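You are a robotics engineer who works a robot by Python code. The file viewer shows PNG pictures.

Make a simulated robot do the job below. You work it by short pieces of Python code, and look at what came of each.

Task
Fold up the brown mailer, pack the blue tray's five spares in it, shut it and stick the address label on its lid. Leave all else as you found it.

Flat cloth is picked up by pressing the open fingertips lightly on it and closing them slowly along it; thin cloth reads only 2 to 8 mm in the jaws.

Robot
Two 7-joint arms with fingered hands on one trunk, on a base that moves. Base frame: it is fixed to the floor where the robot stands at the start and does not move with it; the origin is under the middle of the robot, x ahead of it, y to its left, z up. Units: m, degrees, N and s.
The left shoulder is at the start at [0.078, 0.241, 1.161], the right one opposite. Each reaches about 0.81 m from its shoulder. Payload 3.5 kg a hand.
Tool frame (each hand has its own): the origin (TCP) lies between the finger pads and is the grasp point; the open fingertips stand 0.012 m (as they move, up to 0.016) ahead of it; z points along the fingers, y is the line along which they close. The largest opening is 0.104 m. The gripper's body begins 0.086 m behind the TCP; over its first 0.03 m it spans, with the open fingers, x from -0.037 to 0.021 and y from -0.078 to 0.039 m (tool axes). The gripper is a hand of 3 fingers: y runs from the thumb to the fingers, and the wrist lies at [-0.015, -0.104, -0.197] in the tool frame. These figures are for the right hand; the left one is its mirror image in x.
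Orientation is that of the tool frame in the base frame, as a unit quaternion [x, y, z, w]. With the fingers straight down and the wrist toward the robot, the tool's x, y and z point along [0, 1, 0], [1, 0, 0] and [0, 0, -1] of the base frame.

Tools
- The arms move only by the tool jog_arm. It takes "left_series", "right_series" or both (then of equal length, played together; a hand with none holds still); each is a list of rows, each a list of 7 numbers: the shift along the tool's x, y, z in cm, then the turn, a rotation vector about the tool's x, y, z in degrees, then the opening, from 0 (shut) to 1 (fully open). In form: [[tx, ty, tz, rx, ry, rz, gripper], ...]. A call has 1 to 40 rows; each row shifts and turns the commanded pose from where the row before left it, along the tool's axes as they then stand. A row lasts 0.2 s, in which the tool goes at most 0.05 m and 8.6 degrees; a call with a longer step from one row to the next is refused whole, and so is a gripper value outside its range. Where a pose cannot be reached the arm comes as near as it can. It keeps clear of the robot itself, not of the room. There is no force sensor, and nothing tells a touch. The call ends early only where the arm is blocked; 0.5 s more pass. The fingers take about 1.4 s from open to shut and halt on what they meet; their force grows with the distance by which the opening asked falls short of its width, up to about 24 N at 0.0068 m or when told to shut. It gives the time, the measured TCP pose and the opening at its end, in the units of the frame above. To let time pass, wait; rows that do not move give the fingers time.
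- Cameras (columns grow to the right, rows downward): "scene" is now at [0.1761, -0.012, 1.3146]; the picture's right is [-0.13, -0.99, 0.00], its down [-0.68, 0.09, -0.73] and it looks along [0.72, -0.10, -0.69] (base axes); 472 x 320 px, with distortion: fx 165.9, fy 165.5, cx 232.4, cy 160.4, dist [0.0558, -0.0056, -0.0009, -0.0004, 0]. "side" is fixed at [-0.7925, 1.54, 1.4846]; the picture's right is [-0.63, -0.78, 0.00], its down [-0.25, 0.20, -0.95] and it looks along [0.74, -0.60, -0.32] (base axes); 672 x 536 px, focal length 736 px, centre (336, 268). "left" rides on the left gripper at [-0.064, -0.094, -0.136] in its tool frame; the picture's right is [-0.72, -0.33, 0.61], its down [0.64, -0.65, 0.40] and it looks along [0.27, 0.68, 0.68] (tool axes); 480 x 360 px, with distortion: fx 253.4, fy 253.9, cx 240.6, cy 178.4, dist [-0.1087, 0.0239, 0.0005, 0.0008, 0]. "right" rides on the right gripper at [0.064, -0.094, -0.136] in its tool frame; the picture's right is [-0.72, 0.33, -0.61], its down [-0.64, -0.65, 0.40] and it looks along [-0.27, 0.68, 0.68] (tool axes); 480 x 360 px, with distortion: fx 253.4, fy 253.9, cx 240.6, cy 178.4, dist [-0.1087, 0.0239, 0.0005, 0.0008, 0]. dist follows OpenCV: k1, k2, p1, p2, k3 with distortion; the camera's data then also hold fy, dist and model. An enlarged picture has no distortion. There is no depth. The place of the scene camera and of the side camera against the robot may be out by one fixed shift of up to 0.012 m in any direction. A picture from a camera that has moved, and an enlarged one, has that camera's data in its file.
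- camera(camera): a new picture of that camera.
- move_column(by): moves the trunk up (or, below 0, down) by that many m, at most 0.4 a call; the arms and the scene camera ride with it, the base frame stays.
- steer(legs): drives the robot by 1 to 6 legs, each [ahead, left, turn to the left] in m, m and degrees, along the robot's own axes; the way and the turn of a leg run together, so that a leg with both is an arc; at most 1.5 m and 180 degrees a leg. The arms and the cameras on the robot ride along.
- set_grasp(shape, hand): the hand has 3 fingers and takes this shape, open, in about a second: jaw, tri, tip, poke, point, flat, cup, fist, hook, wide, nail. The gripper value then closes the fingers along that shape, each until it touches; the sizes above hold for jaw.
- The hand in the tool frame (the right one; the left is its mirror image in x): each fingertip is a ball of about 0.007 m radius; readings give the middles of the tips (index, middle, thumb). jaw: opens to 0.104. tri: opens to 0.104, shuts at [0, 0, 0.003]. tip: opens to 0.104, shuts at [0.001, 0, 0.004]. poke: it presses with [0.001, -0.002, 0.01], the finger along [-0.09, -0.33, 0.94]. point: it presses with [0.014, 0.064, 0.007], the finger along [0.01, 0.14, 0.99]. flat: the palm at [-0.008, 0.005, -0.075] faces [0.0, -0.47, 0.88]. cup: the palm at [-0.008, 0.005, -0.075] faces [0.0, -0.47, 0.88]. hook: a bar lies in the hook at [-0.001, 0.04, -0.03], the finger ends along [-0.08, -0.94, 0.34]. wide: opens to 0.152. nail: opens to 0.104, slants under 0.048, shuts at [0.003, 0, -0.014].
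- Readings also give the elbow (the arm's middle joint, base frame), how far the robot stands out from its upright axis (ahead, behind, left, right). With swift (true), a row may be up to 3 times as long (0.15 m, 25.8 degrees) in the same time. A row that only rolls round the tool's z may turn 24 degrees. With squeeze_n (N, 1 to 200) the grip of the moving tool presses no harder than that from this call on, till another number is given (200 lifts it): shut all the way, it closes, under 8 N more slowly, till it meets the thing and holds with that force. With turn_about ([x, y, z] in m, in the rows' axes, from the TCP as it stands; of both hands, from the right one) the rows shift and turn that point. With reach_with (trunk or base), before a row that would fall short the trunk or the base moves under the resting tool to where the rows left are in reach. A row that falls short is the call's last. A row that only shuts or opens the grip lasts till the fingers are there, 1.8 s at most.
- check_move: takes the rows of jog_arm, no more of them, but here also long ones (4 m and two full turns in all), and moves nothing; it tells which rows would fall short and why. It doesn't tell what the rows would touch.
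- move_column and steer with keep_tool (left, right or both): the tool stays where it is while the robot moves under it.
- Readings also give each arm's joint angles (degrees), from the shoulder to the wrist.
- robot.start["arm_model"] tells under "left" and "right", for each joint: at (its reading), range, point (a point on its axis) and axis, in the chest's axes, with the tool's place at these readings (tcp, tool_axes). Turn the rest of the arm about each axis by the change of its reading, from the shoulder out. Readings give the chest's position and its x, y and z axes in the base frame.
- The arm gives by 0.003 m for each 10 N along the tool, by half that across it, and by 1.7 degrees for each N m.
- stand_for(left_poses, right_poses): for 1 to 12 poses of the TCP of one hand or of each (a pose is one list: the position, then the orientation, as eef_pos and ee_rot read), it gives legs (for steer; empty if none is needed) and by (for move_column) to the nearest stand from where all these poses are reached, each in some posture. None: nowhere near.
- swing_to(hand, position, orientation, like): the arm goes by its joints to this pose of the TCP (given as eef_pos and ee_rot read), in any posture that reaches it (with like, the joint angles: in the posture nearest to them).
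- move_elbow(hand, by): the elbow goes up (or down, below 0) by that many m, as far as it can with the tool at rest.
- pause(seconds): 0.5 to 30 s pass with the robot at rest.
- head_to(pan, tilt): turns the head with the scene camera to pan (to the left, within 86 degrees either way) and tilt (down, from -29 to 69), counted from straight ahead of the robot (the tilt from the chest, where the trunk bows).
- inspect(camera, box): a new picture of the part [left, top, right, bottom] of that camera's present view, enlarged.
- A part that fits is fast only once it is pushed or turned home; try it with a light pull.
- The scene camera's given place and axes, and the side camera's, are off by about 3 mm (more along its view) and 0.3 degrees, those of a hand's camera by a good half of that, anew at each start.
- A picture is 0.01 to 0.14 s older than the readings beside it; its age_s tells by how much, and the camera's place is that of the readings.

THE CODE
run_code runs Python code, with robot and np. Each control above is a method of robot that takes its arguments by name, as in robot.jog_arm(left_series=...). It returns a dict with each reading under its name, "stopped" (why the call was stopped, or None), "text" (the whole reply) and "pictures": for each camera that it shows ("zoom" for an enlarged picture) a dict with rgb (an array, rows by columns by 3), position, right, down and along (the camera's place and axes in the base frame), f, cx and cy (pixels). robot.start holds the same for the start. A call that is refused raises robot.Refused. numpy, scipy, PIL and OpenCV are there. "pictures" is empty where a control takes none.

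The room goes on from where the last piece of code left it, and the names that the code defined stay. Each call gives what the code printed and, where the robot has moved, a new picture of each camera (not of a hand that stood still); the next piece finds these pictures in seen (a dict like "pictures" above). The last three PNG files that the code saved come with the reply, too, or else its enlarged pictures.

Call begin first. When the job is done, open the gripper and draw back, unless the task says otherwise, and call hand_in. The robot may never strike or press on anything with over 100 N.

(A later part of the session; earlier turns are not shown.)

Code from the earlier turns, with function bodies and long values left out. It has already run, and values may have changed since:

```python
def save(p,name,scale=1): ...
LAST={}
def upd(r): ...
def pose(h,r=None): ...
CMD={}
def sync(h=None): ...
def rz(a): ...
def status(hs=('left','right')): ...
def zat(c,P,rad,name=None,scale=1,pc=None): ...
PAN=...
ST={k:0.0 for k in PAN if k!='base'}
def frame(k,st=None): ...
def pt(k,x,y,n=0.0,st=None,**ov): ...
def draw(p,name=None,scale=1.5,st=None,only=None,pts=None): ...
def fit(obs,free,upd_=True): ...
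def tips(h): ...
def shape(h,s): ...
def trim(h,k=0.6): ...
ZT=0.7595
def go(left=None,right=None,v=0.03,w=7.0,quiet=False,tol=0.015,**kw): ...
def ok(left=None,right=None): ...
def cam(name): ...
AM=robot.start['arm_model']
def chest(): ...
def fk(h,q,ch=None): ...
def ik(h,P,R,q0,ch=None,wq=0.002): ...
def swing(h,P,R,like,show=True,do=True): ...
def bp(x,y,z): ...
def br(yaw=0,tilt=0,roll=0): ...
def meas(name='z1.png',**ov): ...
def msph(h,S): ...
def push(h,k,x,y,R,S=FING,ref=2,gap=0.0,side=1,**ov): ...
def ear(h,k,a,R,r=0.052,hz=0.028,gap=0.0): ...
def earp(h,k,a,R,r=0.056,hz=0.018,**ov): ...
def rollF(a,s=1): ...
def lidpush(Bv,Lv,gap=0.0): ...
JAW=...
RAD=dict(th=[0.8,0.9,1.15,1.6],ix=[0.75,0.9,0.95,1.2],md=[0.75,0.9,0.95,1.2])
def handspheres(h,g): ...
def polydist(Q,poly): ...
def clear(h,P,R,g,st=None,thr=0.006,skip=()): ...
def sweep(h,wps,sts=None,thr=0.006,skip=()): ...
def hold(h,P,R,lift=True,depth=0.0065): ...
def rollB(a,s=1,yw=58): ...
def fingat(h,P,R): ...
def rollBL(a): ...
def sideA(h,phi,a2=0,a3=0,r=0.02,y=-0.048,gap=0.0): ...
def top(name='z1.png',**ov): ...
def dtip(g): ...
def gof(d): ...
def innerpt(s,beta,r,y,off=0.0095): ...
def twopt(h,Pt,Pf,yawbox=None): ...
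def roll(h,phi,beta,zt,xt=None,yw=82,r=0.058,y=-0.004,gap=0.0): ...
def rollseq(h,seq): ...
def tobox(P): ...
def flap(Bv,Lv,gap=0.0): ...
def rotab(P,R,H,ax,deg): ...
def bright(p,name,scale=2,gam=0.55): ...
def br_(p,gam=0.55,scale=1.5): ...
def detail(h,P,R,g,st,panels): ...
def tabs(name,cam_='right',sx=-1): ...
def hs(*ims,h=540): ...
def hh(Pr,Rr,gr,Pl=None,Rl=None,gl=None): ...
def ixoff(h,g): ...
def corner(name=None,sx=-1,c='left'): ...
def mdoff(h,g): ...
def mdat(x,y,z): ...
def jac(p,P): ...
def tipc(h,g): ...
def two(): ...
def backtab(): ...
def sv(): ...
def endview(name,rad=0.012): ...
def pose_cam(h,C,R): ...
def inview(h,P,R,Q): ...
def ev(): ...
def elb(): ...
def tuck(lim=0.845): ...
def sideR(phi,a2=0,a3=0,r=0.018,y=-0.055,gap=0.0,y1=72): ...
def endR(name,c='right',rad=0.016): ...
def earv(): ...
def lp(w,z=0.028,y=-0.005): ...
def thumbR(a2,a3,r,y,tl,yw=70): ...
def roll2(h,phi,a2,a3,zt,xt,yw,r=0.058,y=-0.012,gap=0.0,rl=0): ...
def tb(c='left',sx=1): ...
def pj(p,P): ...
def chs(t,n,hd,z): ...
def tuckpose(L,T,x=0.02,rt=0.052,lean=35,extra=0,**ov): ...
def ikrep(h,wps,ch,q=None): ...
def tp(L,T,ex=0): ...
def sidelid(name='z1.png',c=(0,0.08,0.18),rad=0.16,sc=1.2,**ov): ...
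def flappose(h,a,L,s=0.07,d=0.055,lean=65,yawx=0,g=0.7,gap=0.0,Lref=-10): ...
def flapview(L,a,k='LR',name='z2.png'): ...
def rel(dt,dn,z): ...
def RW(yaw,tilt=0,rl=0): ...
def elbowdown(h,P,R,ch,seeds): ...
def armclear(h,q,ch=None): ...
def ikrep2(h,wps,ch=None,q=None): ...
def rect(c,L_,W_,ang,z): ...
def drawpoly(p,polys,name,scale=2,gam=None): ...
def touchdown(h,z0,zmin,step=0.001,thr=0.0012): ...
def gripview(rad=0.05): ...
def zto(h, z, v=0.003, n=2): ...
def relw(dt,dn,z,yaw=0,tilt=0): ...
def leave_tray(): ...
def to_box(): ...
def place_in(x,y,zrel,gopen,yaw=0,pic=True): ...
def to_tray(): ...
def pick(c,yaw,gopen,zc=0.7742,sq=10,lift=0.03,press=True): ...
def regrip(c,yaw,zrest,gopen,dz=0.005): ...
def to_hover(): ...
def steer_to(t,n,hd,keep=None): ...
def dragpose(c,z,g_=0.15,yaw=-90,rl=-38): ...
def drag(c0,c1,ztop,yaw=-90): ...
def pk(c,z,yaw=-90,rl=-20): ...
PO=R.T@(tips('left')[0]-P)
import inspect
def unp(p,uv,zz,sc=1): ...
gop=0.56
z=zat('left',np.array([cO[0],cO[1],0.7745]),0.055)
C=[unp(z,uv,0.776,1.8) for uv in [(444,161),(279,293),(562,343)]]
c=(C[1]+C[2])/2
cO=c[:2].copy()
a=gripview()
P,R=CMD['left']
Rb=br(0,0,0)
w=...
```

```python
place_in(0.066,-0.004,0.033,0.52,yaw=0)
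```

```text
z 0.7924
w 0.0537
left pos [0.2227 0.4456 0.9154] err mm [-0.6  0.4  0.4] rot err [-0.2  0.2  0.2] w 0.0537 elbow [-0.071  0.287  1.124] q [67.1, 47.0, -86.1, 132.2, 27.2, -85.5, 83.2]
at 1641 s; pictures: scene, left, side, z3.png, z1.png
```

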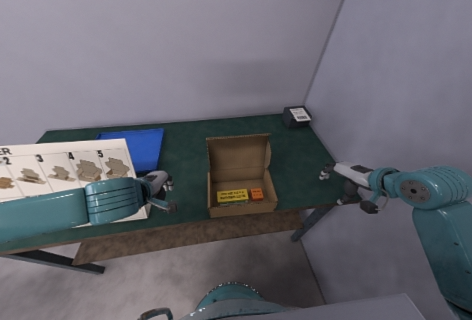

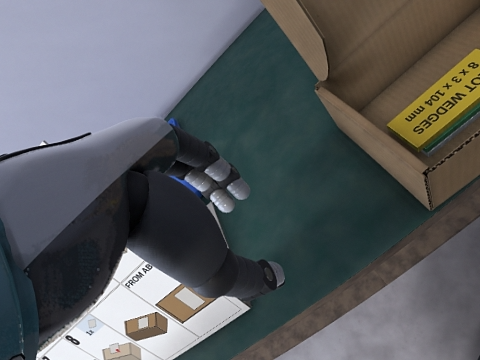

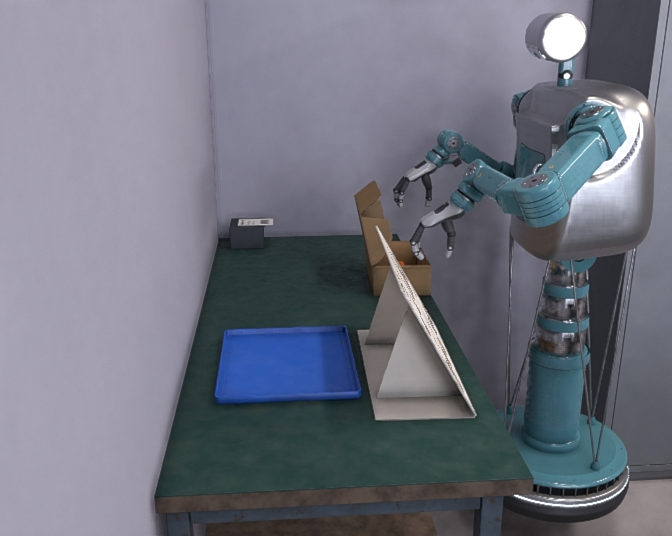

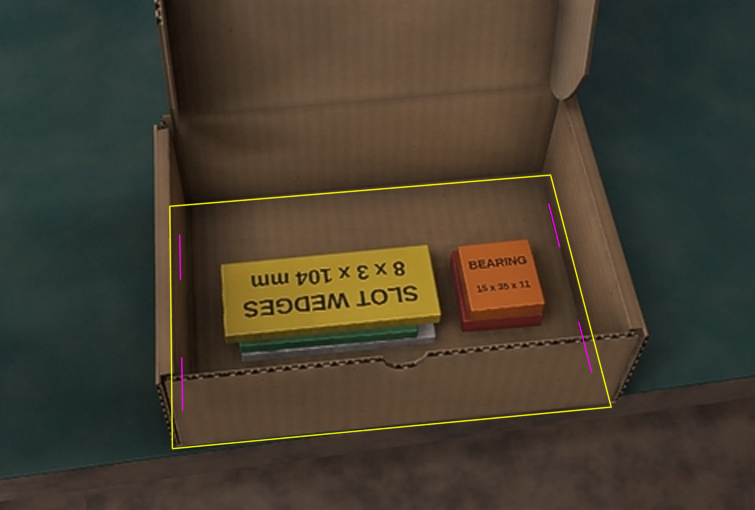

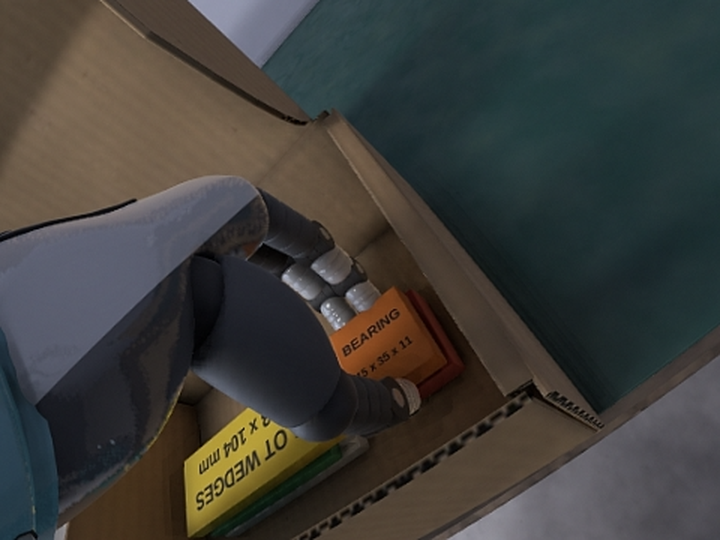

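```python
print(ST); 
for k,v in PAN.items(): print(k,v[0],v[1],v[2],np.round(np.array(v[3]),4).tolist())
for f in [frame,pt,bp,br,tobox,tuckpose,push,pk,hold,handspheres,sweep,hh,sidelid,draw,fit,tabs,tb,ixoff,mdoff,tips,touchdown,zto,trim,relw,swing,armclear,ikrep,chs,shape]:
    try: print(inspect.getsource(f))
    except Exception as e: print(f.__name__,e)
print(PO)
```

```text
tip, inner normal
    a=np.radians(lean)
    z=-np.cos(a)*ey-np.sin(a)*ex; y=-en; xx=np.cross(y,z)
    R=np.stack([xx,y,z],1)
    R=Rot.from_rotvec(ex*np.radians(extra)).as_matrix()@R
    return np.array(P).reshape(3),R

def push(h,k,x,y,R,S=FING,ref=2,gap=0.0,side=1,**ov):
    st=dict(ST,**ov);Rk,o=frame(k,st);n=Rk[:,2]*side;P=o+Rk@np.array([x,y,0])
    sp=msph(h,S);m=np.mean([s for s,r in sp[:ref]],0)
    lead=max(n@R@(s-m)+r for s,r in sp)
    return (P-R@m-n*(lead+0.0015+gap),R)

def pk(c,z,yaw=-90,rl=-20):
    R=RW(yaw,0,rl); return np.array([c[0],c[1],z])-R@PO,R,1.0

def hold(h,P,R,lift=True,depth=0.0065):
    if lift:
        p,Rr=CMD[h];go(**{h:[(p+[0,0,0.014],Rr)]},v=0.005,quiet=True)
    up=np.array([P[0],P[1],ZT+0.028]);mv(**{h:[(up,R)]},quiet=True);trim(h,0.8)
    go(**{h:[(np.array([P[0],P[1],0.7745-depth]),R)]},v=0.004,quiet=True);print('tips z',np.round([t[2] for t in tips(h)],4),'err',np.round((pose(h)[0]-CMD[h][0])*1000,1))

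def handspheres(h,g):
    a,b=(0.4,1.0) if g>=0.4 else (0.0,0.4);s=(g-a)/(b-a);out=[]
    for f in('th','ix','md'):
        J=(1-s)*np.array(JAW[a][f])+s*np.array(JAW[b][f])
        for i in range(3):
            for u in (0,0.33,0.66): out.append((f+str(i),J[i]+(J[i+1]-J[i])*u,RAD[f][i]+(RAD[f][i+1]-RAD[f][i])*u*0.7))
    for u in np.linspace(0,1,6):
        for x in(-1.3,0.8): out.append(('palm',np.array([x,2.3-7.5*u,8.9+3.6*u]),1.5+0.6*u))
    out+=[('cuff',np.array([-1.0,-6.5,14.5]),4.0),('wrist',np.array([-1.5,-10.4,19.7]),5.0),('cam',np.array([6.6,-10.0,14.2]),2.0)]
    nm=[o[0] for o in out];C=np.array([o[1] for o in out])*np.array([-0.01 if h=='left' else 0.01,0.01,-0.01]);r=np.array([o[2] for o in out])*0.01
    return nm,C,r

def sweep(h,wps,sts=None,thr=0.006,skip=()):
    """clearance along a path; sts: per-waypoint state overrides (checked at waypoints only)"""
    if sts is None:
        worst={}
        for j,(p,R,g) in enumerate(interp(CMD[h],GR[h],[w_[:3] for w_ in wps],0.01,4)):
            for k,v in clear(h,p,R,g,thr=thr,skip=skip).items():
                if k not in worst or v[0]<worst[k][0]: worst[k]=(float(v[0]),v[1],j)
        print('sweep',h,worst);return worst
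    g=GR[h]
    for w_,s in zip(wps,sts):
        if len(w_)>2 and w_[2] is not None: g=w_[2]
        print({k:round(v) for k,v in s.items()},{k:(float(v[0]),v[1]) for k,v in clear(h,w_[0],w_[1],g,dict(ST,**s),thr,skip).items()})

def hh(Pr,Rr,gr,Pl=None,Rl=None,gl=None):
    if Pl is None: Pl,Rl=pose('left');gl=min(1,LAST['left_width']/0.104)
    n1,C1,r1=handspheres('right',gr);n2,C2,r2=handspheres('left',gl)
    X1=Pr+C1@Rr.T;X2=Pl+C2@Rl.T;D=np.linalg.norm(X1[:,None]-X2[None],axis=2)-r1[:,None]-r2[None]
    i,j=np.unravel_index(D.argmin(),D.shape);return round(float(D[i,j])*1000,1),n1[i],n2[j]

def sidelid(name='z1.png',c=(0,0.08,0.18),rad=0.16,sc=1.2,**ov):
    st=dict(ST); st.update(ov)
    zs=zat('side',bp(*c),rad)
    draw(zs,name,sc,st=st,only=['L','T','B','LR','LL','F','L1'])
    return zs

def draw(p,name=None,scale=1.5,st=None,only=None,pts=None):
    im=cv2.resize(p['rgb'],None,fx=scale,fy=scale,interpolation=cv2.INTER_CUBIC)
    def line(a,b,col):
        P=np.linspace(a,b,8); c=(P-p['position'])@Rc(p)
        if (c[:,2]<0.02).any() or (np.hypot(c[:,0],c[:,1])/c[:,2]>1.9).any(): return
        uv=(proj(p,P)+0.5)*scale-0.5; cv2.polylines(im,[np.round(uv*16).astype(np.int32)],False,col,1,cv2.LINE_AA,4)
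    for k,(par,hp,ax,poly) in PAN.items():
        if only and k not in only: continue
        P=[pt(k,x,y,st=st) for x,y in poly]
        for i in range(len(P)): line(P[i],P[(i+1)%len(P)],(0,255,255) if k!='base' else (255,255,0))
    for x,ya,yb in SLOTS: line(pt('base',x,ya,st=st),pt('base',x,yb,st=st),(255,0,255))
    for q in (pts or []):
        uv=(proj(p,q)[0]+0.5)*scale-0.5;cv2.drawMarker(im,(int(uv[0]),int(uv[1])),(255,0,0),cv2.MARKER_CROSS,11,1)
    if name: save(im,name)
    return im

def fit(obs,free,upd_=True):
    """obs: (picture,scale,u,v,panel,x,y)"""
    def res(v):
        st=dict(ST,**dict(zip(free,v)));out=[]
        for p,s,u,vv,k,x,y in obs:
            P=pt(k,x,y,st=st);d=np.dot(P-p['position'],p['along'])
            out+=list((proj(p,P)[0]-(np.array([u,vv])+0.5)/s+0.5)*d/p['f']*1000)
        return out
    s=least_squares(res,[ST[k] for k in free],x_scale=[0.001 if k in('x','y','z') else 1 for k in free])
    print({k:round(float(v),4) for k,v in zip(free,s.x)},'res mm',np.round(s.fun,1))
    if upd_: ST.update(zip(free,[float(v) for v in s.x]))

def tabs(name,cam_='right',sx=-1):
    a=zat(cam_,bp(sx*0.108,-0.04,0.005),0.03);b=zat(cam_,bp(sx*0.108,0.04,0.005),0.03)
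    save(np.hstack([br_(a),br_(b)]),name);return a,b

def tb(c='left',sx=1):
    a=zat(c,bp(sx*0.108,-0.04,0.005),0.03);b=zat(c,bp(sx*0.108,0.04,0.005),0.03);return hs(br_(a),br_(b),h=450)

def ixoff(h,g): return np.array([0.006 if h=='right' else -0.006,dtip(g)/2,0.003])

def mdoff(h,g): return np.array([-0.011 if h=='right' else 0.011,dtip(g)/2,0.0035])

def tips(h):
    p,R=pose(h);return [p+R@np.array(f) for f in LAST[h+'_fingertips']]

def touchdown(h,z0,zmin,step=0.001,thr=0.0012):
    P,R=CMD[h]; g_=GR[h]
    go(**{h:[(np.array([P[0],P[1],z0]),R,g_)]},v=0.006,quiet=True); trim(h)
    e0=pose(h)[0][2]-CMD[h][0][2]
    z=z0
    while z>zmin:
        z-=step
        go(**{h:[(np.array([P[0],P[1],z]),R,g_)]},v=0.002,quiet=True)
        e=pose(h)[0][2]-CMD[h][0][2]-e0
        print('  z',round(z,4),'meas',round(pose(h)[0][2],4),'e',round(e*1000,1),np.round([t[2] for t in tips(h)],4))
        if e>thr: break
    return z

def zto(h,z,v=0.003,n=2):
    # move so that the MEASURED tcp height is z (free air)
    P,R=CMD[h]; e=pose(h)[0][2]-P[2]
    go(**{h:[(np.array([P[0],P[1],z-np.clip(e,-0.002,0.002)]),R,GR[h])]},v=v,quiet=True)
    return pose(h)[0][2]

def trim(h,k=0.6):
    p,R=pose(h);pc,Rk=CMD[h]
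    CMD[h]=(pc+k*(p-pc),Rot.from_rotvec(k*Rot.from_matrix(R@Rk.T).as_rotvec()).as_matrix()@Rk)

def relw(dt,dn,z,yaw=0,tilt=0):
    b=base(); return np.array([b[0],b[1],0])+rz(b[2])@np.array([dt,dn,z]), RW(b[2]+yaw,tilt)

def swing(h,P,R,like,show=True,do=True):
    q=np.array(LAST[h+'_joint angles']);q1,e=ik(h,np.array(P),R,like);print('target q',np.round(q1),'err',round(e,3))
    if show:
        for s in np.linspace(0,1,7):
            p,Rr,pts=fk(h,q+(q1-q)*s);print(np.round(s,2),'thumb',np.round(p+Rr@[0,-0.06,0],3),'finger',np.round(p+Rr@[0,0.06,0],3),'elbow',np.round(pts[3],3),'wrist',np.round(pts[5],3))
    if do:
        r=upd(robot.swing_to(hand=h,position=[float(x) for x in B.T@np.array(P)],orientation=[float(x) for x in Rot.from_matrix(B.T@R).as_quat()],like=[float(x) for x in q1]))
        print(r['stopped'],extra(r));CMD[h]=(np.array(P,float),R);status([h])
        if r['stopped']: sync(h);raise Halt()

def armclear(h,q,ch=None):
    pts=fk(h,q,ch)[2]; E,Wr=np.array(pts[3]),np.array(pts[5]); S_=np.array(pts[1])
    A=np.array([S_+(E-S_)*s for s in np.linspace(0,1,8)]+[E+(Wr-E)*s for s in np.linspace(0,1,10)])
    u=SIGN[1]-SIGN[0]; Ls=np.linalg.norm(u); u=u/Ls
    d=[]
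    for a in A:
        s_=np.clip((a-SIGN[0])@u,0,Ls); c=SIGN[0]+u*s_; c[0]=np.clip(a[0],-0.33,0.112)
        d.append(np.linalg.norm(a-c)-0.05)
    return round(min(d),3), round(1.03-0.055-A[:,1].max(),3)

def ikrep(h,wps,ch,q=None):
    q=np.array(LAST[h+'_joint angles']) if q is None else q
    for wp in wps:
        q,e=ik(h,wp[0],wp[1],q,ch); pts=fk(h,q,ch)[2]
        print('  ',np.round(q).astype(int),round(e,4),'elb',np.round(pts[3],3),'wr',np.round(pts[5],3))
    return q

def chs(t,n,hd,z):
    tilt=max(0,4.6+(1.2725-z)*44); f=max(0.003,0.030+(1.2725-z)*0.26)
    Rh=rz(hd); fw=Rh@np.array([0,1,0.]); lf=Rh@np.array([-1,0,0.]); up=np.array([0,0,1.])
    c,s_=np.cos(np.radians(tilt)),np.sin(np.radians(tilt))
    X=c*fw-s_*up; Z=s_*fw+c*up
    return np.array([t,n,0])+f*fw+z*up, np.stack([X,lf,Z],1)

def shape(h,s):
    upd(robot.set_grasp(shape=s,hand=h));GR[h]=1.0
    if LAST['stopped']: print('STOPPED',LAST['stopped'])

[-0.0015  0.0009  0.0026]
at 1641 s; pictures: none, as the robot has not moved
```

```python
print({k:round(v,4) for k,v in ST.items()}); 
for k,v in PAN.items():
    if k in ('base','F','B','L','T','LR','LL','R1','R2','R3','FR','BR'): print(k,v[0],v[1],v[2],np.round(np.array(v[3]),4).tolist())
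print(JAW,RAD)
zs=sidelid('z1.png',c=(0,0.05,0.15),rad=0.18,sc=1.4)
```

```text
{'F': 90.9585, 'FR': 90, 'FL': 90, 'B': 87.5, 'BR': 90, 'BL': 90, 'L': -13, 'LR': 94.5, 'LL': 93.5, 'T': 65, 'R1': 90, 'R2': 90, 'R3': 90, 'L1': 90, 'L2': 90, 'L3': 90, 'x': 0.4609, 'y': 0.499, 'yaw': -1.8677, 'z': 0.7615, 'px': 0.0, 'py': 0.0}
base None None None [[-0.1195, -0.076], [0.1195, -0.076], [0.1195, 0.076], [-0.1195, 0.076]]
F base (0, -0.076) (-1, 0) [[-0.117, -0.076], [0.117, -0.076], [0.117, -0.157], [-0.117, -0.157]]
FR F (0.117, 0) (0, -1) [[0.117, -0.079], [0.189, -0.079], [0.189, -0.14], [0.163, -0.153], [0.117, -0.155]]
B base (0, 0.076) (1, 0) [[-0.117, 0.076], [0.117, 0.076], [0.117, 0.157], [-0.117, 0.157]]
BR B (0.117, 0) (0, -1) [[0.117, 0.079], [0.189, 0.079], [0.189, 0.14], [0.163, 0.153], [0.117, 0.155]]
L B (0, 0.157) (1, 0) [[-0.11, 0.157], [0.11, 0.157], [0.11, 0.306], [-0.11, 0.306]]
LR L (0.11, 0) (0, -1) [[0.11, 0.16], [0.122, 0.161], [0.145, 0.174], [0.168, 0.199], [0.182, 0.223], [0.182, 0.275], [0.11, 0.3]]
LL L (-0.11, 0) (0, 1) [[-0.11, 0.16], [-0.122, 0.161], [-0.145, 0.174], [-0.168, 0.199], [-0.182, 0.223], [-0.182, 0.275], [-0.11, 0.3]]
T L (0, 0.306) (1, 0) [[-0.1045, 0.306], [0.1045, 0.306], [0.1045, 0.364], [0.099, 0.377], [0.086, 0.382], [-0.086, 0.382], [-0.099, 0.377], [-0.1045, 0.364]]
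R1 base (0.1195, 0) (0, -1) [[0.1195, -0.076], [0.2015, -0.076], [0.2015, 0.076], [0.1195, 0.076]]
R2 R1 (0.2015, 0) (0, -1) [[0.2015, -0.073], [0.208, -0.073], [0.208, 0.073], [0.2015, 0.073]]
R3 R2 (0.20800000000000002, 0) (0, -1) [[0.208, -0.073], [0.287, -0.0705], [0.287, 0.0705], [0.208, 0.073]]
{1.0: {'th': [(0, -6.0, -0.2), (0, -5.2, 2.2), (0.2, -4.1, 5.6), (0.5, -2.9, 9.0)], 'ix': [(0.6, 5.8, -0.3), (0.7, 5.3, 1.6), (0.8, 4.5, 4.0), (0.8, 2.6, 8.0)], 'md': [(-1.1, 5.9, -0.4), (-1.2, 6.3, 1.3), (-1.3, 6.1, 4.1), (-1.5, 3.2, 8.2)]}, 0.4: {'th': [(0, -2.55, -0.2), (0, -3.6, 2.0), (0.2, -4.2, 5.5), (0.5, -3.1, 9.0)], 'ix': [(0.6, 2.5, -0.3), (0.7, 3.3, 1.5), (0.8, 4.0, 3.9), (0.8, 2.6, 8.0)], 'md': [(-1.1, 2.7, -0.35), (-1.2, 3.9, 0.7), (-1.3, 5.0, 3.4), (-1.5, 3.2, 8.2)]}, 0.0: {'th': [(0, -0.7, -0.3), (0, -1.4, 2.0), (0.2, -2.6, 5.4), (0.5, -2.3, 9.0)], 'ix': [(0.6, 0.5, -0.4), (0.7, 1.8, 1.5), (0.8, 2.7, 3.9), (0.8, 2.6, 8.0)], 'md': [(-1.1, 0.5, -0.35), (-1.2, 2.2, 0.6), (-1.3, 3.8, 3.0), (-1.5, 3.2, 8.2)]}} {'th': [0.8, 0.9, 1.15, 1.6], 'ix': [0.75, 0.9, 0.95, 1.2], 'md': [0.75, 0.9, 0.95, 1.2]}
at 1641 s; pictures: z1.png
```

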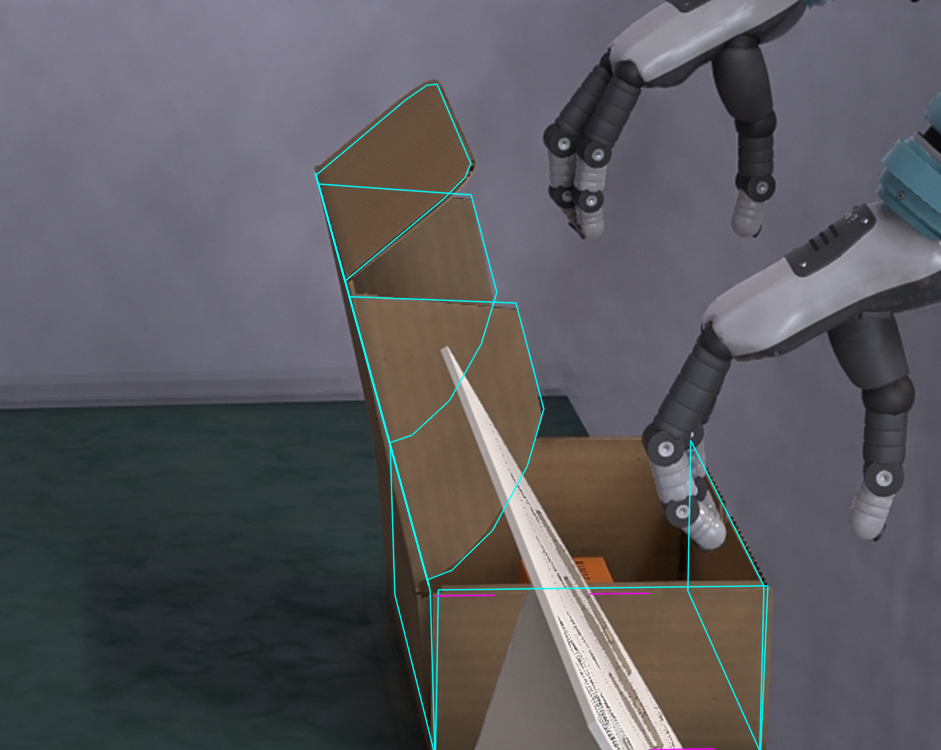

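```python
print(chest())
from scipy.optimize import brentq
def stphi(phi,T,**ov):
    st=dict(ST); st.update(ov); st['L']=180-st['B']-phi; st['T']=T; return st
def cup(phi,T,rB,rA,x=0.0,gapB=0.0,gapA=0.0,**ov):
    st=stphi(phi,T,**ov)
    th=pt('T',x,0.306+rB,-(0.0012+0.0075+gapB),st=st)
    fi=pt('L',x,0.157+rA,-(0.0012+0.007+gapA),st=st)
    d=tobox(fi)-tobox(th); sp=np.hypot(d[1],d[2]); tilt=np.degrees(np.arctan2(d[2],d[1]))
    g=brentq(lambda g:dtip(g)-sp,0,1.0) if sp<dtip(1.0) else 1.0
    R=br(0,tilt,0); P=th-R@np.array([0,-dtip(g)/2,0.0028])
    return P,R,g,tilt,st
def clear2(h,P,R,g,st,keys=('T','L','F','LR','LL','B')):
    nm,C,r=handspheres(h,g);X=P+C@R.T;out={}
    tipi=[0,9,18]
    for k in keys:
        Rk,o=frame(k,st);d=polydist((X-o)@Rk,PAN[k][3])-r-0.0012
        d2=d.copy(); d2[tipi]=1; d2[[1,10,19]]=1; i=d2.argmin()
        if d.min()<0.02: out[k]=(round(float(d[tipi].min())*1000,1),round(float(d2[i])*1000,1),nm[i])
    return out
def statics(phi,T,rB,rA,W=2.0,MT=None,ML=None):
    MT=min(0.6,0.57*(T-65)/40) if MT is None else MT; ML=min(0.6,0.57*(105-phi)/40) if ML is None else ML
    f=np.radians(phi);a=np.radians(T-phi);FB=MT/rB;FA=(ML-FB*(rB+0.149*np.cos(np.radians(T))))/rA
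    H=np.array([0.078,0.083]);u=np.array([-np.cos(f),np.sin(f)]);K=H+0.149*u;tb_=np.array([-np.cos(a),-np.sin(a)])
    PB=K+rB*tb_;PA=H+rA*u;fb=FB*np.array([np.sin(a),-np.cos(a)]);fa=max(FA,0)*np.array([-np.sin(f),-np.cos(f)])
    N=-(fa[1]+fb[1])+W;cop=(-fb[1]*PB[0]-fa[1]*PA[0]+fb[0]*PB[1]+fa[0]*PA[1])/N
    return 'FB %.1f FA %.1f mu %.2f cop %.3f'%(FB,FA,(fa[0]+fb[0])/N,cop)
for phi,T,rB,rA in [(90,78,0.04,0.138),(80,85,0.042,0.135),(70,90,0.045,0.128),(60,93,0.048,0.118),(50,96,0.05,0.105),(42,99,0.05,0.095),(36,104,0.052,0.085),(32,108,0.052,0.08),(32,108,0.055,0.065),(28,108,0.045,0.08),(22,106,0.033,0.085)]:
    P,R,g,tl,st=cup(phi,T,rB,rA)
    print(phi,T,'g %.2f tilt %.0f'%(g,tl),np.round(tobox(P),3),'tip',np.round(tobox(pt('T',0,0.382,st=st))[1:],3),statics(phi,T,rB,rA),clear2('right',P,R,g,st))
```

```text
(array([0.375 , 0.072 , 1.2346]), array([[-0.0107, -0.9999, -0.0011],
       [ 0.9944, -0.0107,  0.105 ],
       [-0.105 ,  0.    ,  0.9945]]))
90 78 g 0.39 tilt -31 [0.    0.066 0.237] tip [0.005 0.248] FB 4.6 FA -0.8 mu -0.15 cop -0.008 {'T': (-0.3, 7.9, 'ix0'), 'L': (-2.3, 7.7, 'ix0')}
80 85 g 0.42 tilt -18 [0.    0.038 0.229] tip [-0.022  0.223] FB 6.8 FA -0.1 mu 0.07 cop 0.023 {'T': (-0.3, 7.8, 'ix0'), 'L': (-2.4, 7.0, 'ix0')}
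70 90 g 0.46 tilt -9 [0.    0.014 0.214] tip [-0.043  0.197] FB 7.9 FA 1.1 mu 0.17 cop 0.025 {'T': (-0.4, 10.6, 'ix0'), 'L': (-2.3, 6.7, 'ix0')}
60 93 g 0.53 tilt -3 [-0.    -0.006  0.194] tip [-0.059  0.171] FB 8.3 FA 2.3 mu 0.26 cop 0.024 {'T': (-0.5, 13.6, 'th0'), 'L': (-2.1, 6.7, 'ix0')}
50 96 g 0.60 tilt 1 [ 0.    -0.02   0.171] tip [-0.069  0.142] FB 8.8 FA 2.8 mu 0.42 cop 0.037 {'T': (-0.4, 11.7, 'th0'), 'L': (-1.9, 6.8, 'ix0')}
42 99 g 0.65 tilt 5 [-0.    -0.026  0.152] tip [-0.073  0.119] FB 9.7 FA 3.6 mu 0.58 cop 0.050 {'T': (-0.4, 9.9, 'th0'), 'L': (-1.8, 7.0, 'ix0')}
36 104 g 0.69 tilt 9 [ 0.    -0.027  0.135] tip [-0.069  0.1  ] FB 10.7 FA 5.1 mu 0.69 cop 0.060 {'T': (-0.3, 7.9, 'th0'), 'L': (-1.7, 6.9, 'ix0')}
32 108 g 0.70 tilt 13 [ 0.    -0.027  0.126] tip [-0.065  0.088] FB 11.5 FA 6.6 mu 0.74 cop 0.067 {'T': (-0.4, 6.7, 'th0'), 'L': (-1.7, 7.0, 'ix0')}
32 108 g 0.81 tilt 8 [ 0.   -0.02  0.12] tip [-0.065  0.088] FB 10.9 FA 7.7 mu 0.58 cop 0.059 {'T': (-0.0, 3.9, 'th0'), 'L': (-1.5, 6.8, 'ix0'), 'F': (19.8, 34.5, 'th0')}
28 108 g 0.67 tilt 12 [-0.    -0.028  0.122] tip [-0.065  0.078] FB 13.3 FA 7.7 mu 0.86 cop 0.081 {'T': (-0.6, 6.0, 'th0'), 'L': (-1.7, 7.8, 'ix0'), 'F': (19.5, 32.8, 'th0')}
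22 106 g 0.61 tilt 12 [ 0.    -0.034  0.117] tip [-0.067  0.063] FB 17.7 FA 8.7 mu 1.20 cop 0.114 {'T': (-0.9, 5.8, 'th0'), 'L': (-1.6, 8.4, 'md0'), 'F': (16.0, 29.2, 'th0')}
at 1641 s; pictures: none, as the robot has not moved
```

```python
def thumbonly(phi,T,rB,g,tilt,x=0.0,gap=0.0,**ov):
    st=stphi(phi,T,**ov); th=pt('T',x,0.306+rB,-(0.0012+0.0075+gap),st=st)
    R=br(0,tilt,0); return th-R@np.array([0,-dtip(g)/2,0.0028]),R,g,tilt,st
PATH=[thumbonly(105,65,0.04,0.45,-12,gap=0.02),thumbonly(105,65,0.04,0.45,-12),thumbonly(97,71,0.04,0.45,-14),thumbonly(89,78,0.041,0.45,-16)]+[cup(*a) for a in [(80,85,0.042,0.135),(70,90,0.045,0.128),(60,93,0.048,0.118),(50,96,0.05,0.105),(42,99,0.05,0.095),(36,104,0.052,0.085),(32,108,0.052,0.08)]]
for p in PATH[:4]: print(np.round(tobox(p[0]),3),clear2('right',p[0],p[1],p[2],p[4]))
print(np.round(AM['right']['range']))
for (t,n,hd,zc) in [(0.30,0.04,0,1.2355),(0.30,0.04,0,1.33),(0.30,0.04,0,1.37),(0.33,0.06,-12,1.33),(0.25,0.05,-10,1.33)]:
    print(t,n,hd,zc); ikrep('right',[PATH[i] for i in (0,3,5,7,10)],chs(t,n,hd,zc))
```

```text
[0.    0.136 0.271] {}
[0.    0.123 0.256] {'T': (0.8, 10.5, 'th0')}
[0.    0.095 0.252] {'T': (0.6, 13.2, 'th0'), 'L': (17.4, 28.3, 'md0')}
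[-0.     0.068  0.243] {'T': (0.2, 14.8, 'th0'), 'L': (7.9, 17.1, 'ix0')}
[[ -66.  170.]
 [ -23.  147.]
 [-147.  147.]
 [   2.  144.]
 [-164.  164.]
 [-115.  115.]
 [-172.  172.]]
0.3 0.04 0 1.2355
   [  60    2  -14   81    8 -109   16] 0.0023 elb [0.542 0.359 1.077] wr [0.478 0.573 1.245]
   [  53   13  -26   98   24 -115   31] 0.0016 elb [0.597 0.334 1.05 ] wr [0.477 0.52  1.221]
   [  40   18  -27  117   19 -114   36] 0.0005 elb [0.619 0.282 1.005] wr [0.474 0.441 1.184]
   [  25   24  -32  130    8 -101   41] 0.0006 elb [0.647 0.214 0.974] wr [0.472 0.371 1.125]
   [ 13  29 -38 130  -9 -81  48] 0.0008 elb [0.67  0.153 0.964] wr [0.47  0.327 1.055]
0.3 0.04 0 1.33
   [ 50   0 -13  70   4 -92  14] 0.0026 elb [0.535 0.317 1.147] wr [0.478 0.573 1.245]
   [  38    1  -14   86    4 -101   15] 0.0005 elb [0.541 0.275 1.102] wr [0.477 0.52  1.221]
   [ 22   4 -16 105   1 -97  18] 0.0005 elb [0.553 0.205 1.056] wr [0.474 0.441 1.184]
   [  7   7 -19 114  -6 -80  22] 0.0006 elb [0.569 0.126 1.032] wr [0.472 0.371 1.125]
   [ -4   8 -21 110 -16 -56  29] 0.0008 elb [0.575 0.069 1.028] wr [0.47  0.327 1.055]
0.3 0.04 0 1.37
   [ 47  -1 -12  62   3 -84  13] 0.0031 elb [0.53  0.304 1.185] wr [0.478 0.573 1.245]
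   [ 35   1 -13  79   3 -93  14] 0.0005 elb [0.537 0.26  1.138] wr [0.477 0.52  1.221]
   [ 19   3 -15  98  -1 -88  17] 0.0005 elb [0.548 0.187 1.093] wr [0.474 0.441 1.184]
   [  4   5 -18 105  -7 -71  21] 0.0006 elb [0.56  0.111 1.071] wr [0.472 0.371 1.125]
   [ -5   5 -18 100 -18 -48  28] 0.0008 elb [0.559 0.062 1.067] wr [0.47  0.327 1.055]
0.33 0.06 -12 1.33
   [ 56 -15 -18  54   0 -85  14] 0.004 elb [0.538 0.307 1.182] wr [0.478 0.573 1.245]
   [ 42 -13 -21  74  -1 -96  15] 0.0007 elb [0.54  0.265 1.124] wr [0.477 0.52  1.221]
   [ 26  -8 -26  95  -5 -94  17] 0.0006 elb [0.549 0.197 1.069] wr [0.474 0.441 1.184]
   [ 12  -2 -31 105 -10 -79  21] 0.0005 elb [0.563 0.122 1.036] wr [0.472 0.371 1.125]
   [  2   2 -33 103 -20 -56  28] 0.0007 elb [0.573 0.068 1.027] wr [0.47  0.327 1.055]
0.25 0.05 -10 1.33
   [ 56  -5 -14  57   6 -86   8] 0.0036 elb [0.503 0.303 1.175] wr [0.478 0.573 1.245]
   [ 43  -3 -16  77   5 -96   9] 0.0006 elb [0.508 0.261 1.12 ] wr [0.477 0.52  1.221]
   [ 26   1 -17  98   3 -94  10] 0.0006 elb [0.514 0.191 1.066] wr [0.474 0.441 1.184]
   [ 10   5 -19 108  -1 -77  12] 0.0006 elb [0.52  0.11  1.035] wr [0.472 0.371 1.125]
   [  0   6 -19 106  -7 -53  15] 0.0007 elb [0.519 0.053 1.028] wr [0.47  0.327 1.055]
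at 1641 s; pictures: none, as the robot has not moved
```

```python
def backpose(yaw,tilt,roll,g,x,zz,gap=0.0,**ov):
    st=dict(ST,**ov); R=br(yaw,tilt,roll); nm,C,r=handspheres('left',g); Rk,o=frame('B',st); n=-Rk[:,2]
    X=C@R.T; tipi=[0,9,18]; d=X[tipi]@n-r[tipi]; i=tipi[int(d.argmin())]
    tgt=pt('B',x,0.076+zz,-(0.0012+r[i]+gap),st=st)
    return tgt-X[i],R,nm[i],np.round((d-d.min())*1000,1)
res=[]
ch=chs(0.30,0.06,0,1.31); q0=np.array([40,30,-40,80,10,-70,30.])
for g in (0.0,0.5):
  for yaw in (-60,-75,-90,-105):
    for tilt in (10,25,40,55):
        for roll in (-30,-15,0,15,30):
            P,R,nmi,dd=backpose(yaw,tilt,roll,g,-0.01,0.058)
            cl=[]
            for phi in (62,45,30):
                st=stphi(phi,95); nm,C,r=handspheres('left',g); X=P+C@R.T
                for k in ('B','L','LL','L1','L2'):
                    Rk,o=frame(k,st);d=polydist((X-o)@Rk,PAN[k][3])-r-0.0012; d[[0,1,9,10,18,19]]=1; cl.append(d.min())
                cl.append((X[:,2]-r-ZT).min())
            h2=min(hh(p[0],p[1],p[2],P,R,g)[0] for p in PATH[6:])
            if min(cl)>0.002 and h2>15:
                q,e=ik('left',P,R,q0,ch); pts=fk('left',q,ch)[2]
                if e<0.05: res.append((round(min(cl)*1000,1),h2,g,yaw,tilt,roll,nmi,dd.tolist(),np.round(q).astype(int).tolist(),np.round(pts[3],2).tolist(),armclear('left',q,ch)[0]))
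for r_ in sorted(res,reverse=True)[:25]: print(r_)
```

```text
at 1641 s; pictures: none, as the robot has not moved
```

```python
res=[]
for g in (0.0,0.5):
  for yaw in (-75,-90,-105,-120):
    for tilt in (10,25,40,55):
        for roll in (-30,-15,0,15,30):
            P,R,nmi,dd=backpose(yaw,tilt,roll,g,-0.01,0.062)
            cl=[]
            for phi in (62,45,30):
                st=stphi(phi,95); nm,C,r=handspheres('left',g); X=P+C@R.T
                for k in ('B','L','LL','L1','L2'):
                    Rk,o=frame(k,st);d=polydist((X-o)@Rk,PAN[k][3])-r-0.0012; d[[0,1,9,10,18,19]]=1; cl.append((d.min(),k,nm[d.argmin()]))
                cl.append(((X[:,2]-r-ZT).min(),'tab',''))
            m=min(cl)
            if m[0]>0.0:
                h2=min(hh(p[0],p[1],p[2],P,R,g)[0] for p in PATH[6:])
                Wr=P+R@np.array([0.015,-0.104,-0.197])
                res.append((round(float(m[0])*1000,1),m[1:],h2,g,yaw,tilt,roll,nmi,dd.tolist(),np.round(Wr,2).tolist()))
for r_ in sorted(res,key=lambda a:a[-1][1])[:30]: print(r_)
print('shoulder',fk('left',q0,ch)[2][1])
```

```text
(1.8, ('B', 'ix0'), 67.1, 0.0, -75, 25, -15, 'ix0', [2.8, 0.0, 16.6], [0.26, 0.62, 0.95])
(2.9, ('B', 'ix0'), 63.3, 0.0, -75, 10, -15, 'ix0', [2.4, 0.0, 16.3], [0.3, 0.63, 0.99])
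(5.0, ('B', 'ix0'), 78.0, 0.0, -75, 25, -30, 'ix0', [2.7, 0.0, 15.6], [0.26, 0.66, 0.93])
(4.0, ('B', 'ix0'), 76.7, 0.0, -75, 40, -30, 'ix0', [3.4, 0.0, 16.1], [0.24, 0.66, 0.88])
(3.1, ('B', 'ix0'), 76.8, 0.0, -75, 55, -30, 'ix0', [4.2, 0.0, 16.4], [0.24, 0.66, 0.83])
(1.3, ('B', 'ix0'), 61.9, 0.0, -90, 10, -15, 'ix0', [5.7, 0.0, 16.7], [0.32, 0.66, 0.99])
(1.3, ('B', 'ix0'), 67.3, 0.0, -90, 25, -15, 'ix0', [5.8, 0.0, 16.7], [0.28, 0.66, 0.95])
(3.3, ('B', 'th0'), 67.1, 0.5, -75, 40, -30, 'th0', [0.0, 5.1, 21.1], [0.27, 0.66, 0.9])
(3.1, ('B', 'th0'), 59.3, 0.5, -75, 55, -30, 'th0', [0.0, 1.4, 17.7], [0.26, 0.66, 0.86])
(1.2, ('B', 'ix0'), 68.7, 0.5, -90, 10, -15, 'ix0', [6.0, 0.0, 16.5], [0.29, 0.66, 0.98])
(5.9, ('B', 'ix0'), 79.8, 0.0, -75, 10, -30, 'ix0', [2.2, 0.0, 15.2], [0.29, 0.67, 0.97])
(1.3, ('B', 'ix0'), 69.0, 0.0, -90, 40, -15, 'ix0', [5.9, 0.0, 16.7], [0.25, 0.67, 0.9])
(1.3, ('B', 'ix0'), 72.6, 0.0, -90, 55, -15, 'ix0', [6.0, 0.0, 16.6], [0.24, 0.67, 0.84])
(4.3, ('B', 'th0'), 78.6, 0.5, -75, 10, -30, 'th0', [0.0, 10.1, 25.2], [0.33, 0.67, 0.97])
(3.7, ('B', 'th0'), 75.7, 0.5, -75, 25, -30, 'th0', [0.0, 8.0, 23.7], [0.3, 0.67, 0.94])
(1.2, ('B', 'ix0'), 69.8, 0.5, -90, 25, -15, 'ix0', [6.7, 0.0, 16.4], [0.26, 0.67, 0.94])
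(1.3, ('B', 'ix0'), 73.0, 0.5, -90, 40, -15, 'ix0', [7.3, 0.0, 16.4], [0.23, 0.67, 0.88])
(1.3, ('B', 'ix0'), 77.3, 0.5, -90, 55, -15, 'ix0', [7.8, 0.0, 16.3], [0.23, 0.67, 0.82])
(0.6, ('B', 'ix1'), 67.4, 0.5, -105, 10, -15, 'ix0', [21.5, 0.0, 15.2], [0.32, 0.7, 0.98])
(4.5, ('B', 'ix0'), 77.0, 0.0, -90, 10, -30, 'ix0', [5.4, 0.0, 15.3], [0.32, 0.71, 0.97])
(4.4, ('B', 'ix0'), 77.1, 0.0, -90, 25, -30, 'ix0', [5.5, 0.0, 15.3], [0.29, 0.71, 0.93])
(4.4, ('B', 'ix0'), 77.5, 0.0, -90, 40, -30, 'ix0', [5.6, 0.0, 15.2], [0.27, 0.71, 0.88])
(4.4, ('B', 'ix0'), 78.5, 0.0, -90, 55, -30, 'ix0', [5.7, 0.0, 15.2], [0.26, 0.71, 0.83])
(0.5, ('B', 'ix0'), 66.0, 0.0, -105, 25, -15, 'ix0', [8.3, 0.0, 15.7], [0.3, 0.71, 0.95])
(4.2, ('B', 'ix0'), 78.8, 0.5, -90, 10, -30, 'ix0', [5.8, 0.0, 14.8], [0.3, 0.71, 0.96])
(4.2, ('B', 'ix0'), 79.1, 0.5, -90, 25, -30, 'ix0', [6.4, 0.0, 14.7], [0.27, 0.71, 0.91])
(4.3, ('B', 'ix0'), 80.3, 0.5, -90, 40, -30, 'ix0', [7.0, 0.0, 14.7], [0.25, 0.71, 0.86])
(1.5, ('B', 'ix0'), 71.2, 0.5, -105, 25, -15, 'ix0', [20.9, 0.0, 14.9], [0.28, 0.71, 0.94])
(1.5, ('B', 'ix0'), 70.9, 0.0, -105, 40, -15, 'ix0', [8.0, 0.0, 15.5], [0.28, 0.72, 0.9])
(2.5, ('B', 'ix0'), 75.3, 0.0, -105, 55, -15, 'ix0', [7.4, 0.0, 15.2], [0.27, 0.72, 0.84])
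shoulder [0.0595 0.1002 1.309 ]
at 1641 s; pictures: none, as the robot has not moved
```

```python
print([l for l in LAST['text'].split('\n') if 'stand' in l or 'axis' in l][:3])
XC=-0.02
def mkpath(x,**ov):
    return [thumbonly(105,65,0.04,0.45,-12,x,gap=0.02,**ov),thumbonly(105,65,0.04,0.45,-12,x,**ov),thumbonly(97,71,0.04,0.45,-14,x,**ov),thumbonly(89,78,0.041,0.45,-16,x,**ov)]+[cup(*a,x=x,**ov) for a in [(80,85,0.042,0.135),(70,90,0.045,0.128),(60,93,0.048,0.118),(50,96,0.05,0.105),(42,99,0.05,0.095),(36,104,0.052,0.085),(32,108,0.052,0.08)]]
PATH=mkpath(XC)
for (t,n,hd,zc) in [(0.33,0.10,-20,1.27),(0.36,0.10,-15,1.27),(0.35,0.09,-25,1.29)]:
    ch=chs(t,n,hd,zc); print('==',t,n,hd,zc); ikrep('right',[PATH[i] for i in (0,3,5,10)],ch)
    for yaw,tilt,roll in [(-75,10,-15),(-60,10,-25),(-60,0,-20),(-50,5,-30),(-70,0,-20)]:
        P,R,nmi,dd=backpose(yaw,tilt,roll,0,XC,0.062)
        cl=[]
        for phi in (55,45,30):
            st=stphi(phi,95); nm,C,r=handspheres('left',0); X=P+C@R.T
            for k in ('B','L','LL','L1','L2'):
                Rk,o=frame(k,st);d=polydist((X-o)@Rk,PAN[k][3])-r-0.0012; d[[0,1,9,10,18,19]]=1; cl.append((round(float(d.min())*1000,1),k,nm[d.argmin()],phi))
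        q,e=ik('left',P,R,np.array([60,30,-60,70,10,-60,30.]),ch); pts=fk('left',q,ch)[2]
        print(yaw,tilt,roll,nmi,dd,min(cl),min(hh(p[0],p[1],p[2],P,R,0)[0] for p in PATH[6:]),np.round(q).astype(int),round(e,3),np.round(pts[3],2),np.round(pts[5],2),armclear('left',q,ch)[0])
```

```text
['stands out: [0.48, 0.24, 0.504, 0.469]']
== 0.33 0.1 -20 1.27
   [ 58 -23 -26  64   1 -97  17] 0.0032 elb [0.532 0.33  1.128] wr [0.458 0.573 1.245]
   [  46  -20  -30   83    0 -107   18] 0.0006 elb [0.534 0.295 1.075] wr [0.457 0.521 1.221]
   [  31  -13  -38  104   -4 -106   20] 0.0006 elb [0.545 0.235 1.019] wr [0.454 0.441 1.184]
   [  9   5 -50 115 -20 -72  33] 0.0012 elb [0.59  0.102 0.968] wr [0.45  0.328 1.055]
-75 10 -15 ix0 [ 2.4  0.  16.3] (2.9, 'B', 'ix0', 30) 60.1 [ 37  19 -38  68  75 -57 -42] 0.003 [0.11 0.42 1.03] [0.29 0.63 0.99] 0.057
-60 10 -25 th0 [ 0.   1.  15.4] (1.1, 'B', 'th0', 30) 67.1 [ 34  18 -36  70  74 -51 -28] 0.003 [0.1  0.41 1.02] [0.29 0.61 0.98] 0.058
-60 0 -20 th0 [ 0.   1.3 15.5] (1.1, 'B', 'th0', 30) 37.6 [ 41  20 -48  71  65 -53 -12] 0.002 [0.11 0.43 1.05] [0.32 0.61 1.01] 0.069
-50 5 -30 th0 [ 0.   3.6 15.8] (1.1, 'B', 'th0', 30) 54.5 [ 34  21 -40  72  71 -47 -12] 0.003 [0.09 0.41 1.03] [0.29 0.61 0.98] 0.057
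-70 0 -20 ix0 [ 1.1  0.  15.4] (3.3, 'B', 'th0', 30) 59.8 [ 41  17 -41  64  70 -62 -29] 0.003 [0.12 0.44 1.05] [0.31 0.64 1.  ] 0.068
== 0.36 0.1 -15 1.27
   [  56  -22  -25   70   -2 -100   20] 0.0028 elb [0.545 0.341 1.116] wr [0.458 0.573 1.245]
   [  44  -19  -29   87   -3 -110   20] 0.0005 elb [0.546 0.305 1.067] wr [0.457 0.521 1.221]
   [  29  -13  -38  106   -7 -108   23] 0.0005 elb [0.559 0.245 1.015] wr [0.454 0.441 1.184]
   [  8   5 -52 116 -25 -75  39] 0.0013 elb [0.618 0.121 0.968] wr [0.45  0.328 1.055]
-75 10 -15 ix0 [ 2.4  0.  16.3] (2.9, 'B', 'ix0', 30) 60.1 [ 38  15 -37  65  75 -61 -48] 0.003 [0.13 0.4  1.03] [0.29 0.63 0.99] 0.072
-60 10 -25 th0 [ 0.   1.  15.4] (1.1, 'B', 'th0', 30) 67.1 [ 35  15 -35  66  75 -55 -34] 0.003 [0.12 0.39 1.03] [0.29 0.61 0.98] 0.071
-60 0 -20 th0 [ 0.   1.3 15.5] (1.1, 'B', 'th0', 30) 37.6 [ 42  17 -46  68  66 -56 -18] 0.003 [0.13 0.41 1.04] [0.32 0.61 1.01] 0.084
-50 5 -30 th0 [ 0.   3.6 15.8] (1.1, 'B', 'th0', 30) 54.5 [ 35  17 -38  69  72 -51 -18] 0.003 [0.11 0.39 1.03] [0.29 0.61 0.98] 0.07
-70 0 -20 ix0 [ 1.1  0.  15.4] (3.3, 'B', 'th0', 30) 59.8 [ 43  13 -40  61  70 -65 -34] 0.003 [0.14 0.42 1.05] [0.31 0.64 1.  ] 0.082
== 0.35 0.09 -25 1.29
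   [ 72 -23 -51  43  28 -81  29] 0.0115 elb [0.57  0.32  1.204] wr [0.459 0.573 1.245]
   [ 60 -14 -55  68  27 -94  36] 0.0009 elb [0.604 0.295 1.144] wr [0.457 0.521 1.221]
   [ 49  -5 -61  92  20 -95  44] 0.0007 elb [0.635 0.251 1.088] wr [0.454 0.441 1.184]
   [ 32   9 -76 104 -11 -73  59] 0.0012 elb [0.67  0.156 1.026] wr [0.45  0.328 1.055]
-75 10 -15 ix0 [ 2.4  0.  16.3] (2.9, 'B', 'ix0', 30) 60.1 [ 31  24 -32  68  77 -56 -47] 0.004 [0.12 0.41 1.05] [0.29 0.63 0.99] 0.067
-60 10 -25 th0 [ 0.   1.  15.4] (1.1, 'B', 'th0', 30) 67.1 [ 28  23 -29  69  77 -51 -34] 0.004 [0.12 0.4  1.04] [0.29 0.61 0.98] 0.067
-60 0 -20 th0 [ 0.   1.3 15.5] (1.1, 'B', 'th0', 30) 37.6 [ 36  26 -44  72  69 -51 -15] 0.003 [0.12 0.43 1.06] [0.32 0.61 1.01] 0.077
-50 5 -30 th0 [ 0.   3.6 15.8] (1.1, 'B', 'th0', 30) 54.5 [ 28  25 -33  72  75 -46 -17] 0.003 [0.11 0.4  1.04] [0.29 0.61 0.98] 0.066
-70 0 -20 ix0 [ 1.1  0.  15.4] (3.3, 'B', 'th0', 30) 59.8 [ 36  23 -37  65  73 -60 -32] 0.003 [0.13 0.43 1.06] [0.31 0.64 1.  ] 0.075
at 1641 s; pictures: none, as the robot has not moved
```

```python
XC=-0.005; PATH=mkpath(XC)
ch=chs(0.33,0.11,-12,1.27); ikrep('right',[PATH[i] for i in (0,3,5,10)],ch)
P,R,nmi,dd=backpose(-70,0,-20,0,XC,0.062)
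q,e=ik('left',P,R,np.array([60,30,-60,70,10,-60,30.]),ch); print(np.round(q),e,np.round(fk('left',q,ch)[2][3],2),armclear('left',q,ch))
# raise both hands first
w=[(np.array([0.20,0.43,0.96]),RW(-10),0.0)]
wr=[(np.array([0.70,0.42,0.98]),RW(5,3),0.45)]
assert ok(left=w,right=wr)
go(left=w,right=wr,v=0.02,w=5)
r=upd(robot.move_column(by=0.035)); print(r['stopped'],chest()[0]); sync('left'); sync('right'); status()
```

```text
[  52  -13  -23   82    2 -106   17] 0.0022 elb [0.548 0.353 1.09 ] wr [0.473 0.573 1.245]
   [  41  -11  -26   97    1 -114   19] 0.0004 elb [0.55  0.315 1.047] wr [0.472 0.52  1.221]
   [  27   -5  -32  116   -3 -111   21] 0.0005 elb [0.563 0.251 1.001] wr [0.469 0.441 1.184]
   [  2  12 -44 124 -22 -73  36] 0.0014 elb [0.618 0.109 0.968] wr [0.465 0.327 1.055]
[ 47.   2. -41.  51.  65. -63. -35.] 0.0034674003084671752 [0.16 0.42 1.06] (np.float64(0.095), np.float64(0.338))
left pos [0.2014 0.43   0.9615] err mm [ 1.4 -0.   1.5] rot err [0.2 0.3 0.1] w 0.0146 elbow [-0.103  0.263  1.157] q [71.6, 56.1, -82.1, 139.8, 36.3, -81.2, 73.9]
right pos [0.7008 0.4204 0.9806] err mm [0.8 0.4 0.6] rot err [-0.1 -0.2 -0.1] w 0.0483 elbow [0.79  0.108 0.987] q [2.2, 33.9, 17.3, 141.3, 39.0, -96.8, 13.3]
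None [0.3745 0.0636 1.2702]
left pos [0.2014 0.4316 0.9955] err mm [0. 0. 0.] rot err [0. 0. 0.] w 0.0 elbow [-0.081  0.232  1.117] q [45.7, 49.3, -54.1, 137.8, 33.0, -90.3, 58.7]
right pos [0.7014 0.4211 1.0143] err mm [0. 0. 0.] rot err [0. 0. 0.] w 0.0468 elbow [0.828 0.099 1.056] q [-0.7, 44.1, 13.0, 139.5, 42.0, -89.3, 21.7]
at 1643 s; pictures: scene, right, left, side
```

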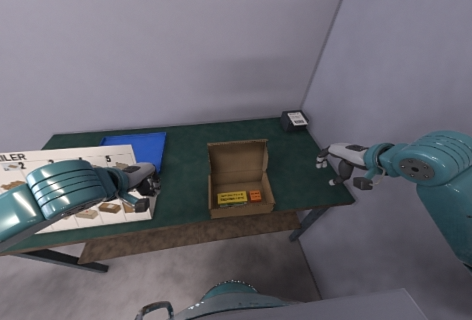

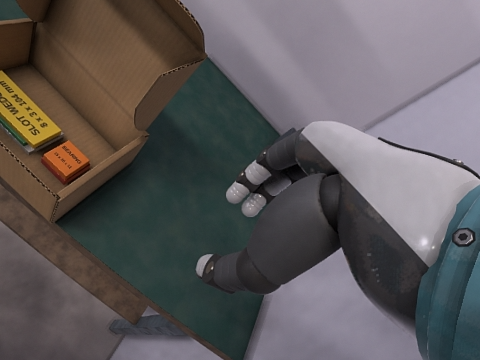

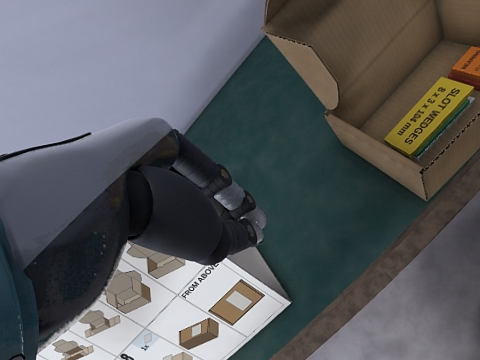

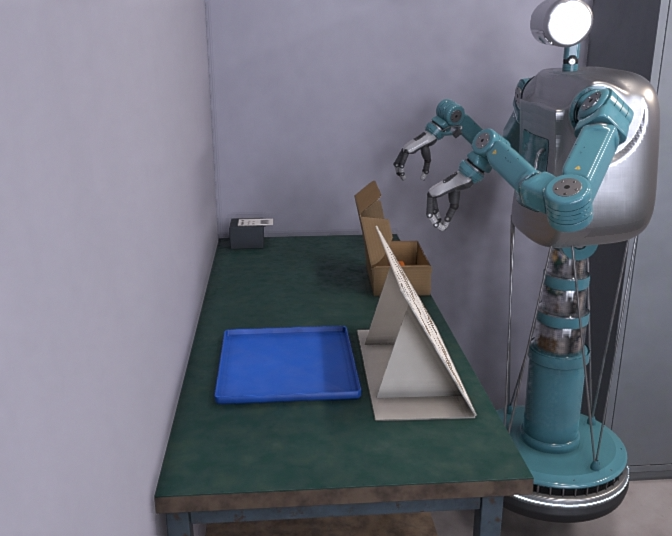

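```python
upd(robot.move_elbow(hand='right',by=-0.05)); sync('right')
steer_to(0.32,0.105,-15)
r=upd(robot.move_column(by=0.012)); sync('left'); sync('right')
upd(robot.head_to(pan=-4,tilt=50))
status(); print(chest()[0])
W0=[(bp(0.15,0.0,0.31),br(0,-5,0),0.45),(bp(XC,0.12,0.31),br(0,-12,0),0.45)]
wp=W0+[p[:3] for p in PATH]
print(ok(right=wp)); ikrep('right',[wp[i] for i in (1,2,5,7,12)],None); sweep('right',wp[:3],thr=0.03)
P,R,nmi,dd=backpose(-70,0,-20,0,XC,0.062,gap=0.003)
WL=[(bp(-0.19,0.10,0.16),br(-50,0,-10),0.0),(P+rz(ST['yaw'])@np.array([-0.12,0.035,0.02]),R,0.0),(P+rz(ST['yaw'])@np.array([0,0.02,0.0]),R,0.0),(P,R,0.0)]
print(ok(left=WL)); ikrep2('left',WL)
for phi in (60,50): print(phi,[clear('left',w[0],w[1],0,stphi(phi,95),thr=0.03) for w in WL])
```

```text
Traceback (most recent call last):
  File "code265", line 3, in steer_to
    try: _steer0(t,n,hd,keep)
         ~~~~~~~^^^^^^^^^^^^^
  File "code35", line 24, in steer_to
    b=base();d=np.array([t,n])-b[:2];legs=[]
  File "code34", line 5, in base
    def base(): return np.append(tn(list(LAST['robot x, y, heading'][:2])+[0])[:2],LAST['robot x, y, heading'][2]-55.1)
                                 ~~^^^^^^^^^^^^^^^^^^^^^^^^^^^^^^^^^^^^^^^^^^^
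  File "code5", line 5, in tn
    def tn(P): P=np.array(P); return np.array([P@T,P@N,P[2]])
                                               ~^~
ValueError: matmul: Input operand 1 does not have enough dimensions (has 0, gufunc core with signature (n?,k),(k,m?)->(n?,m?) requires 1)
at 1644 s; pictures: scene, side
```

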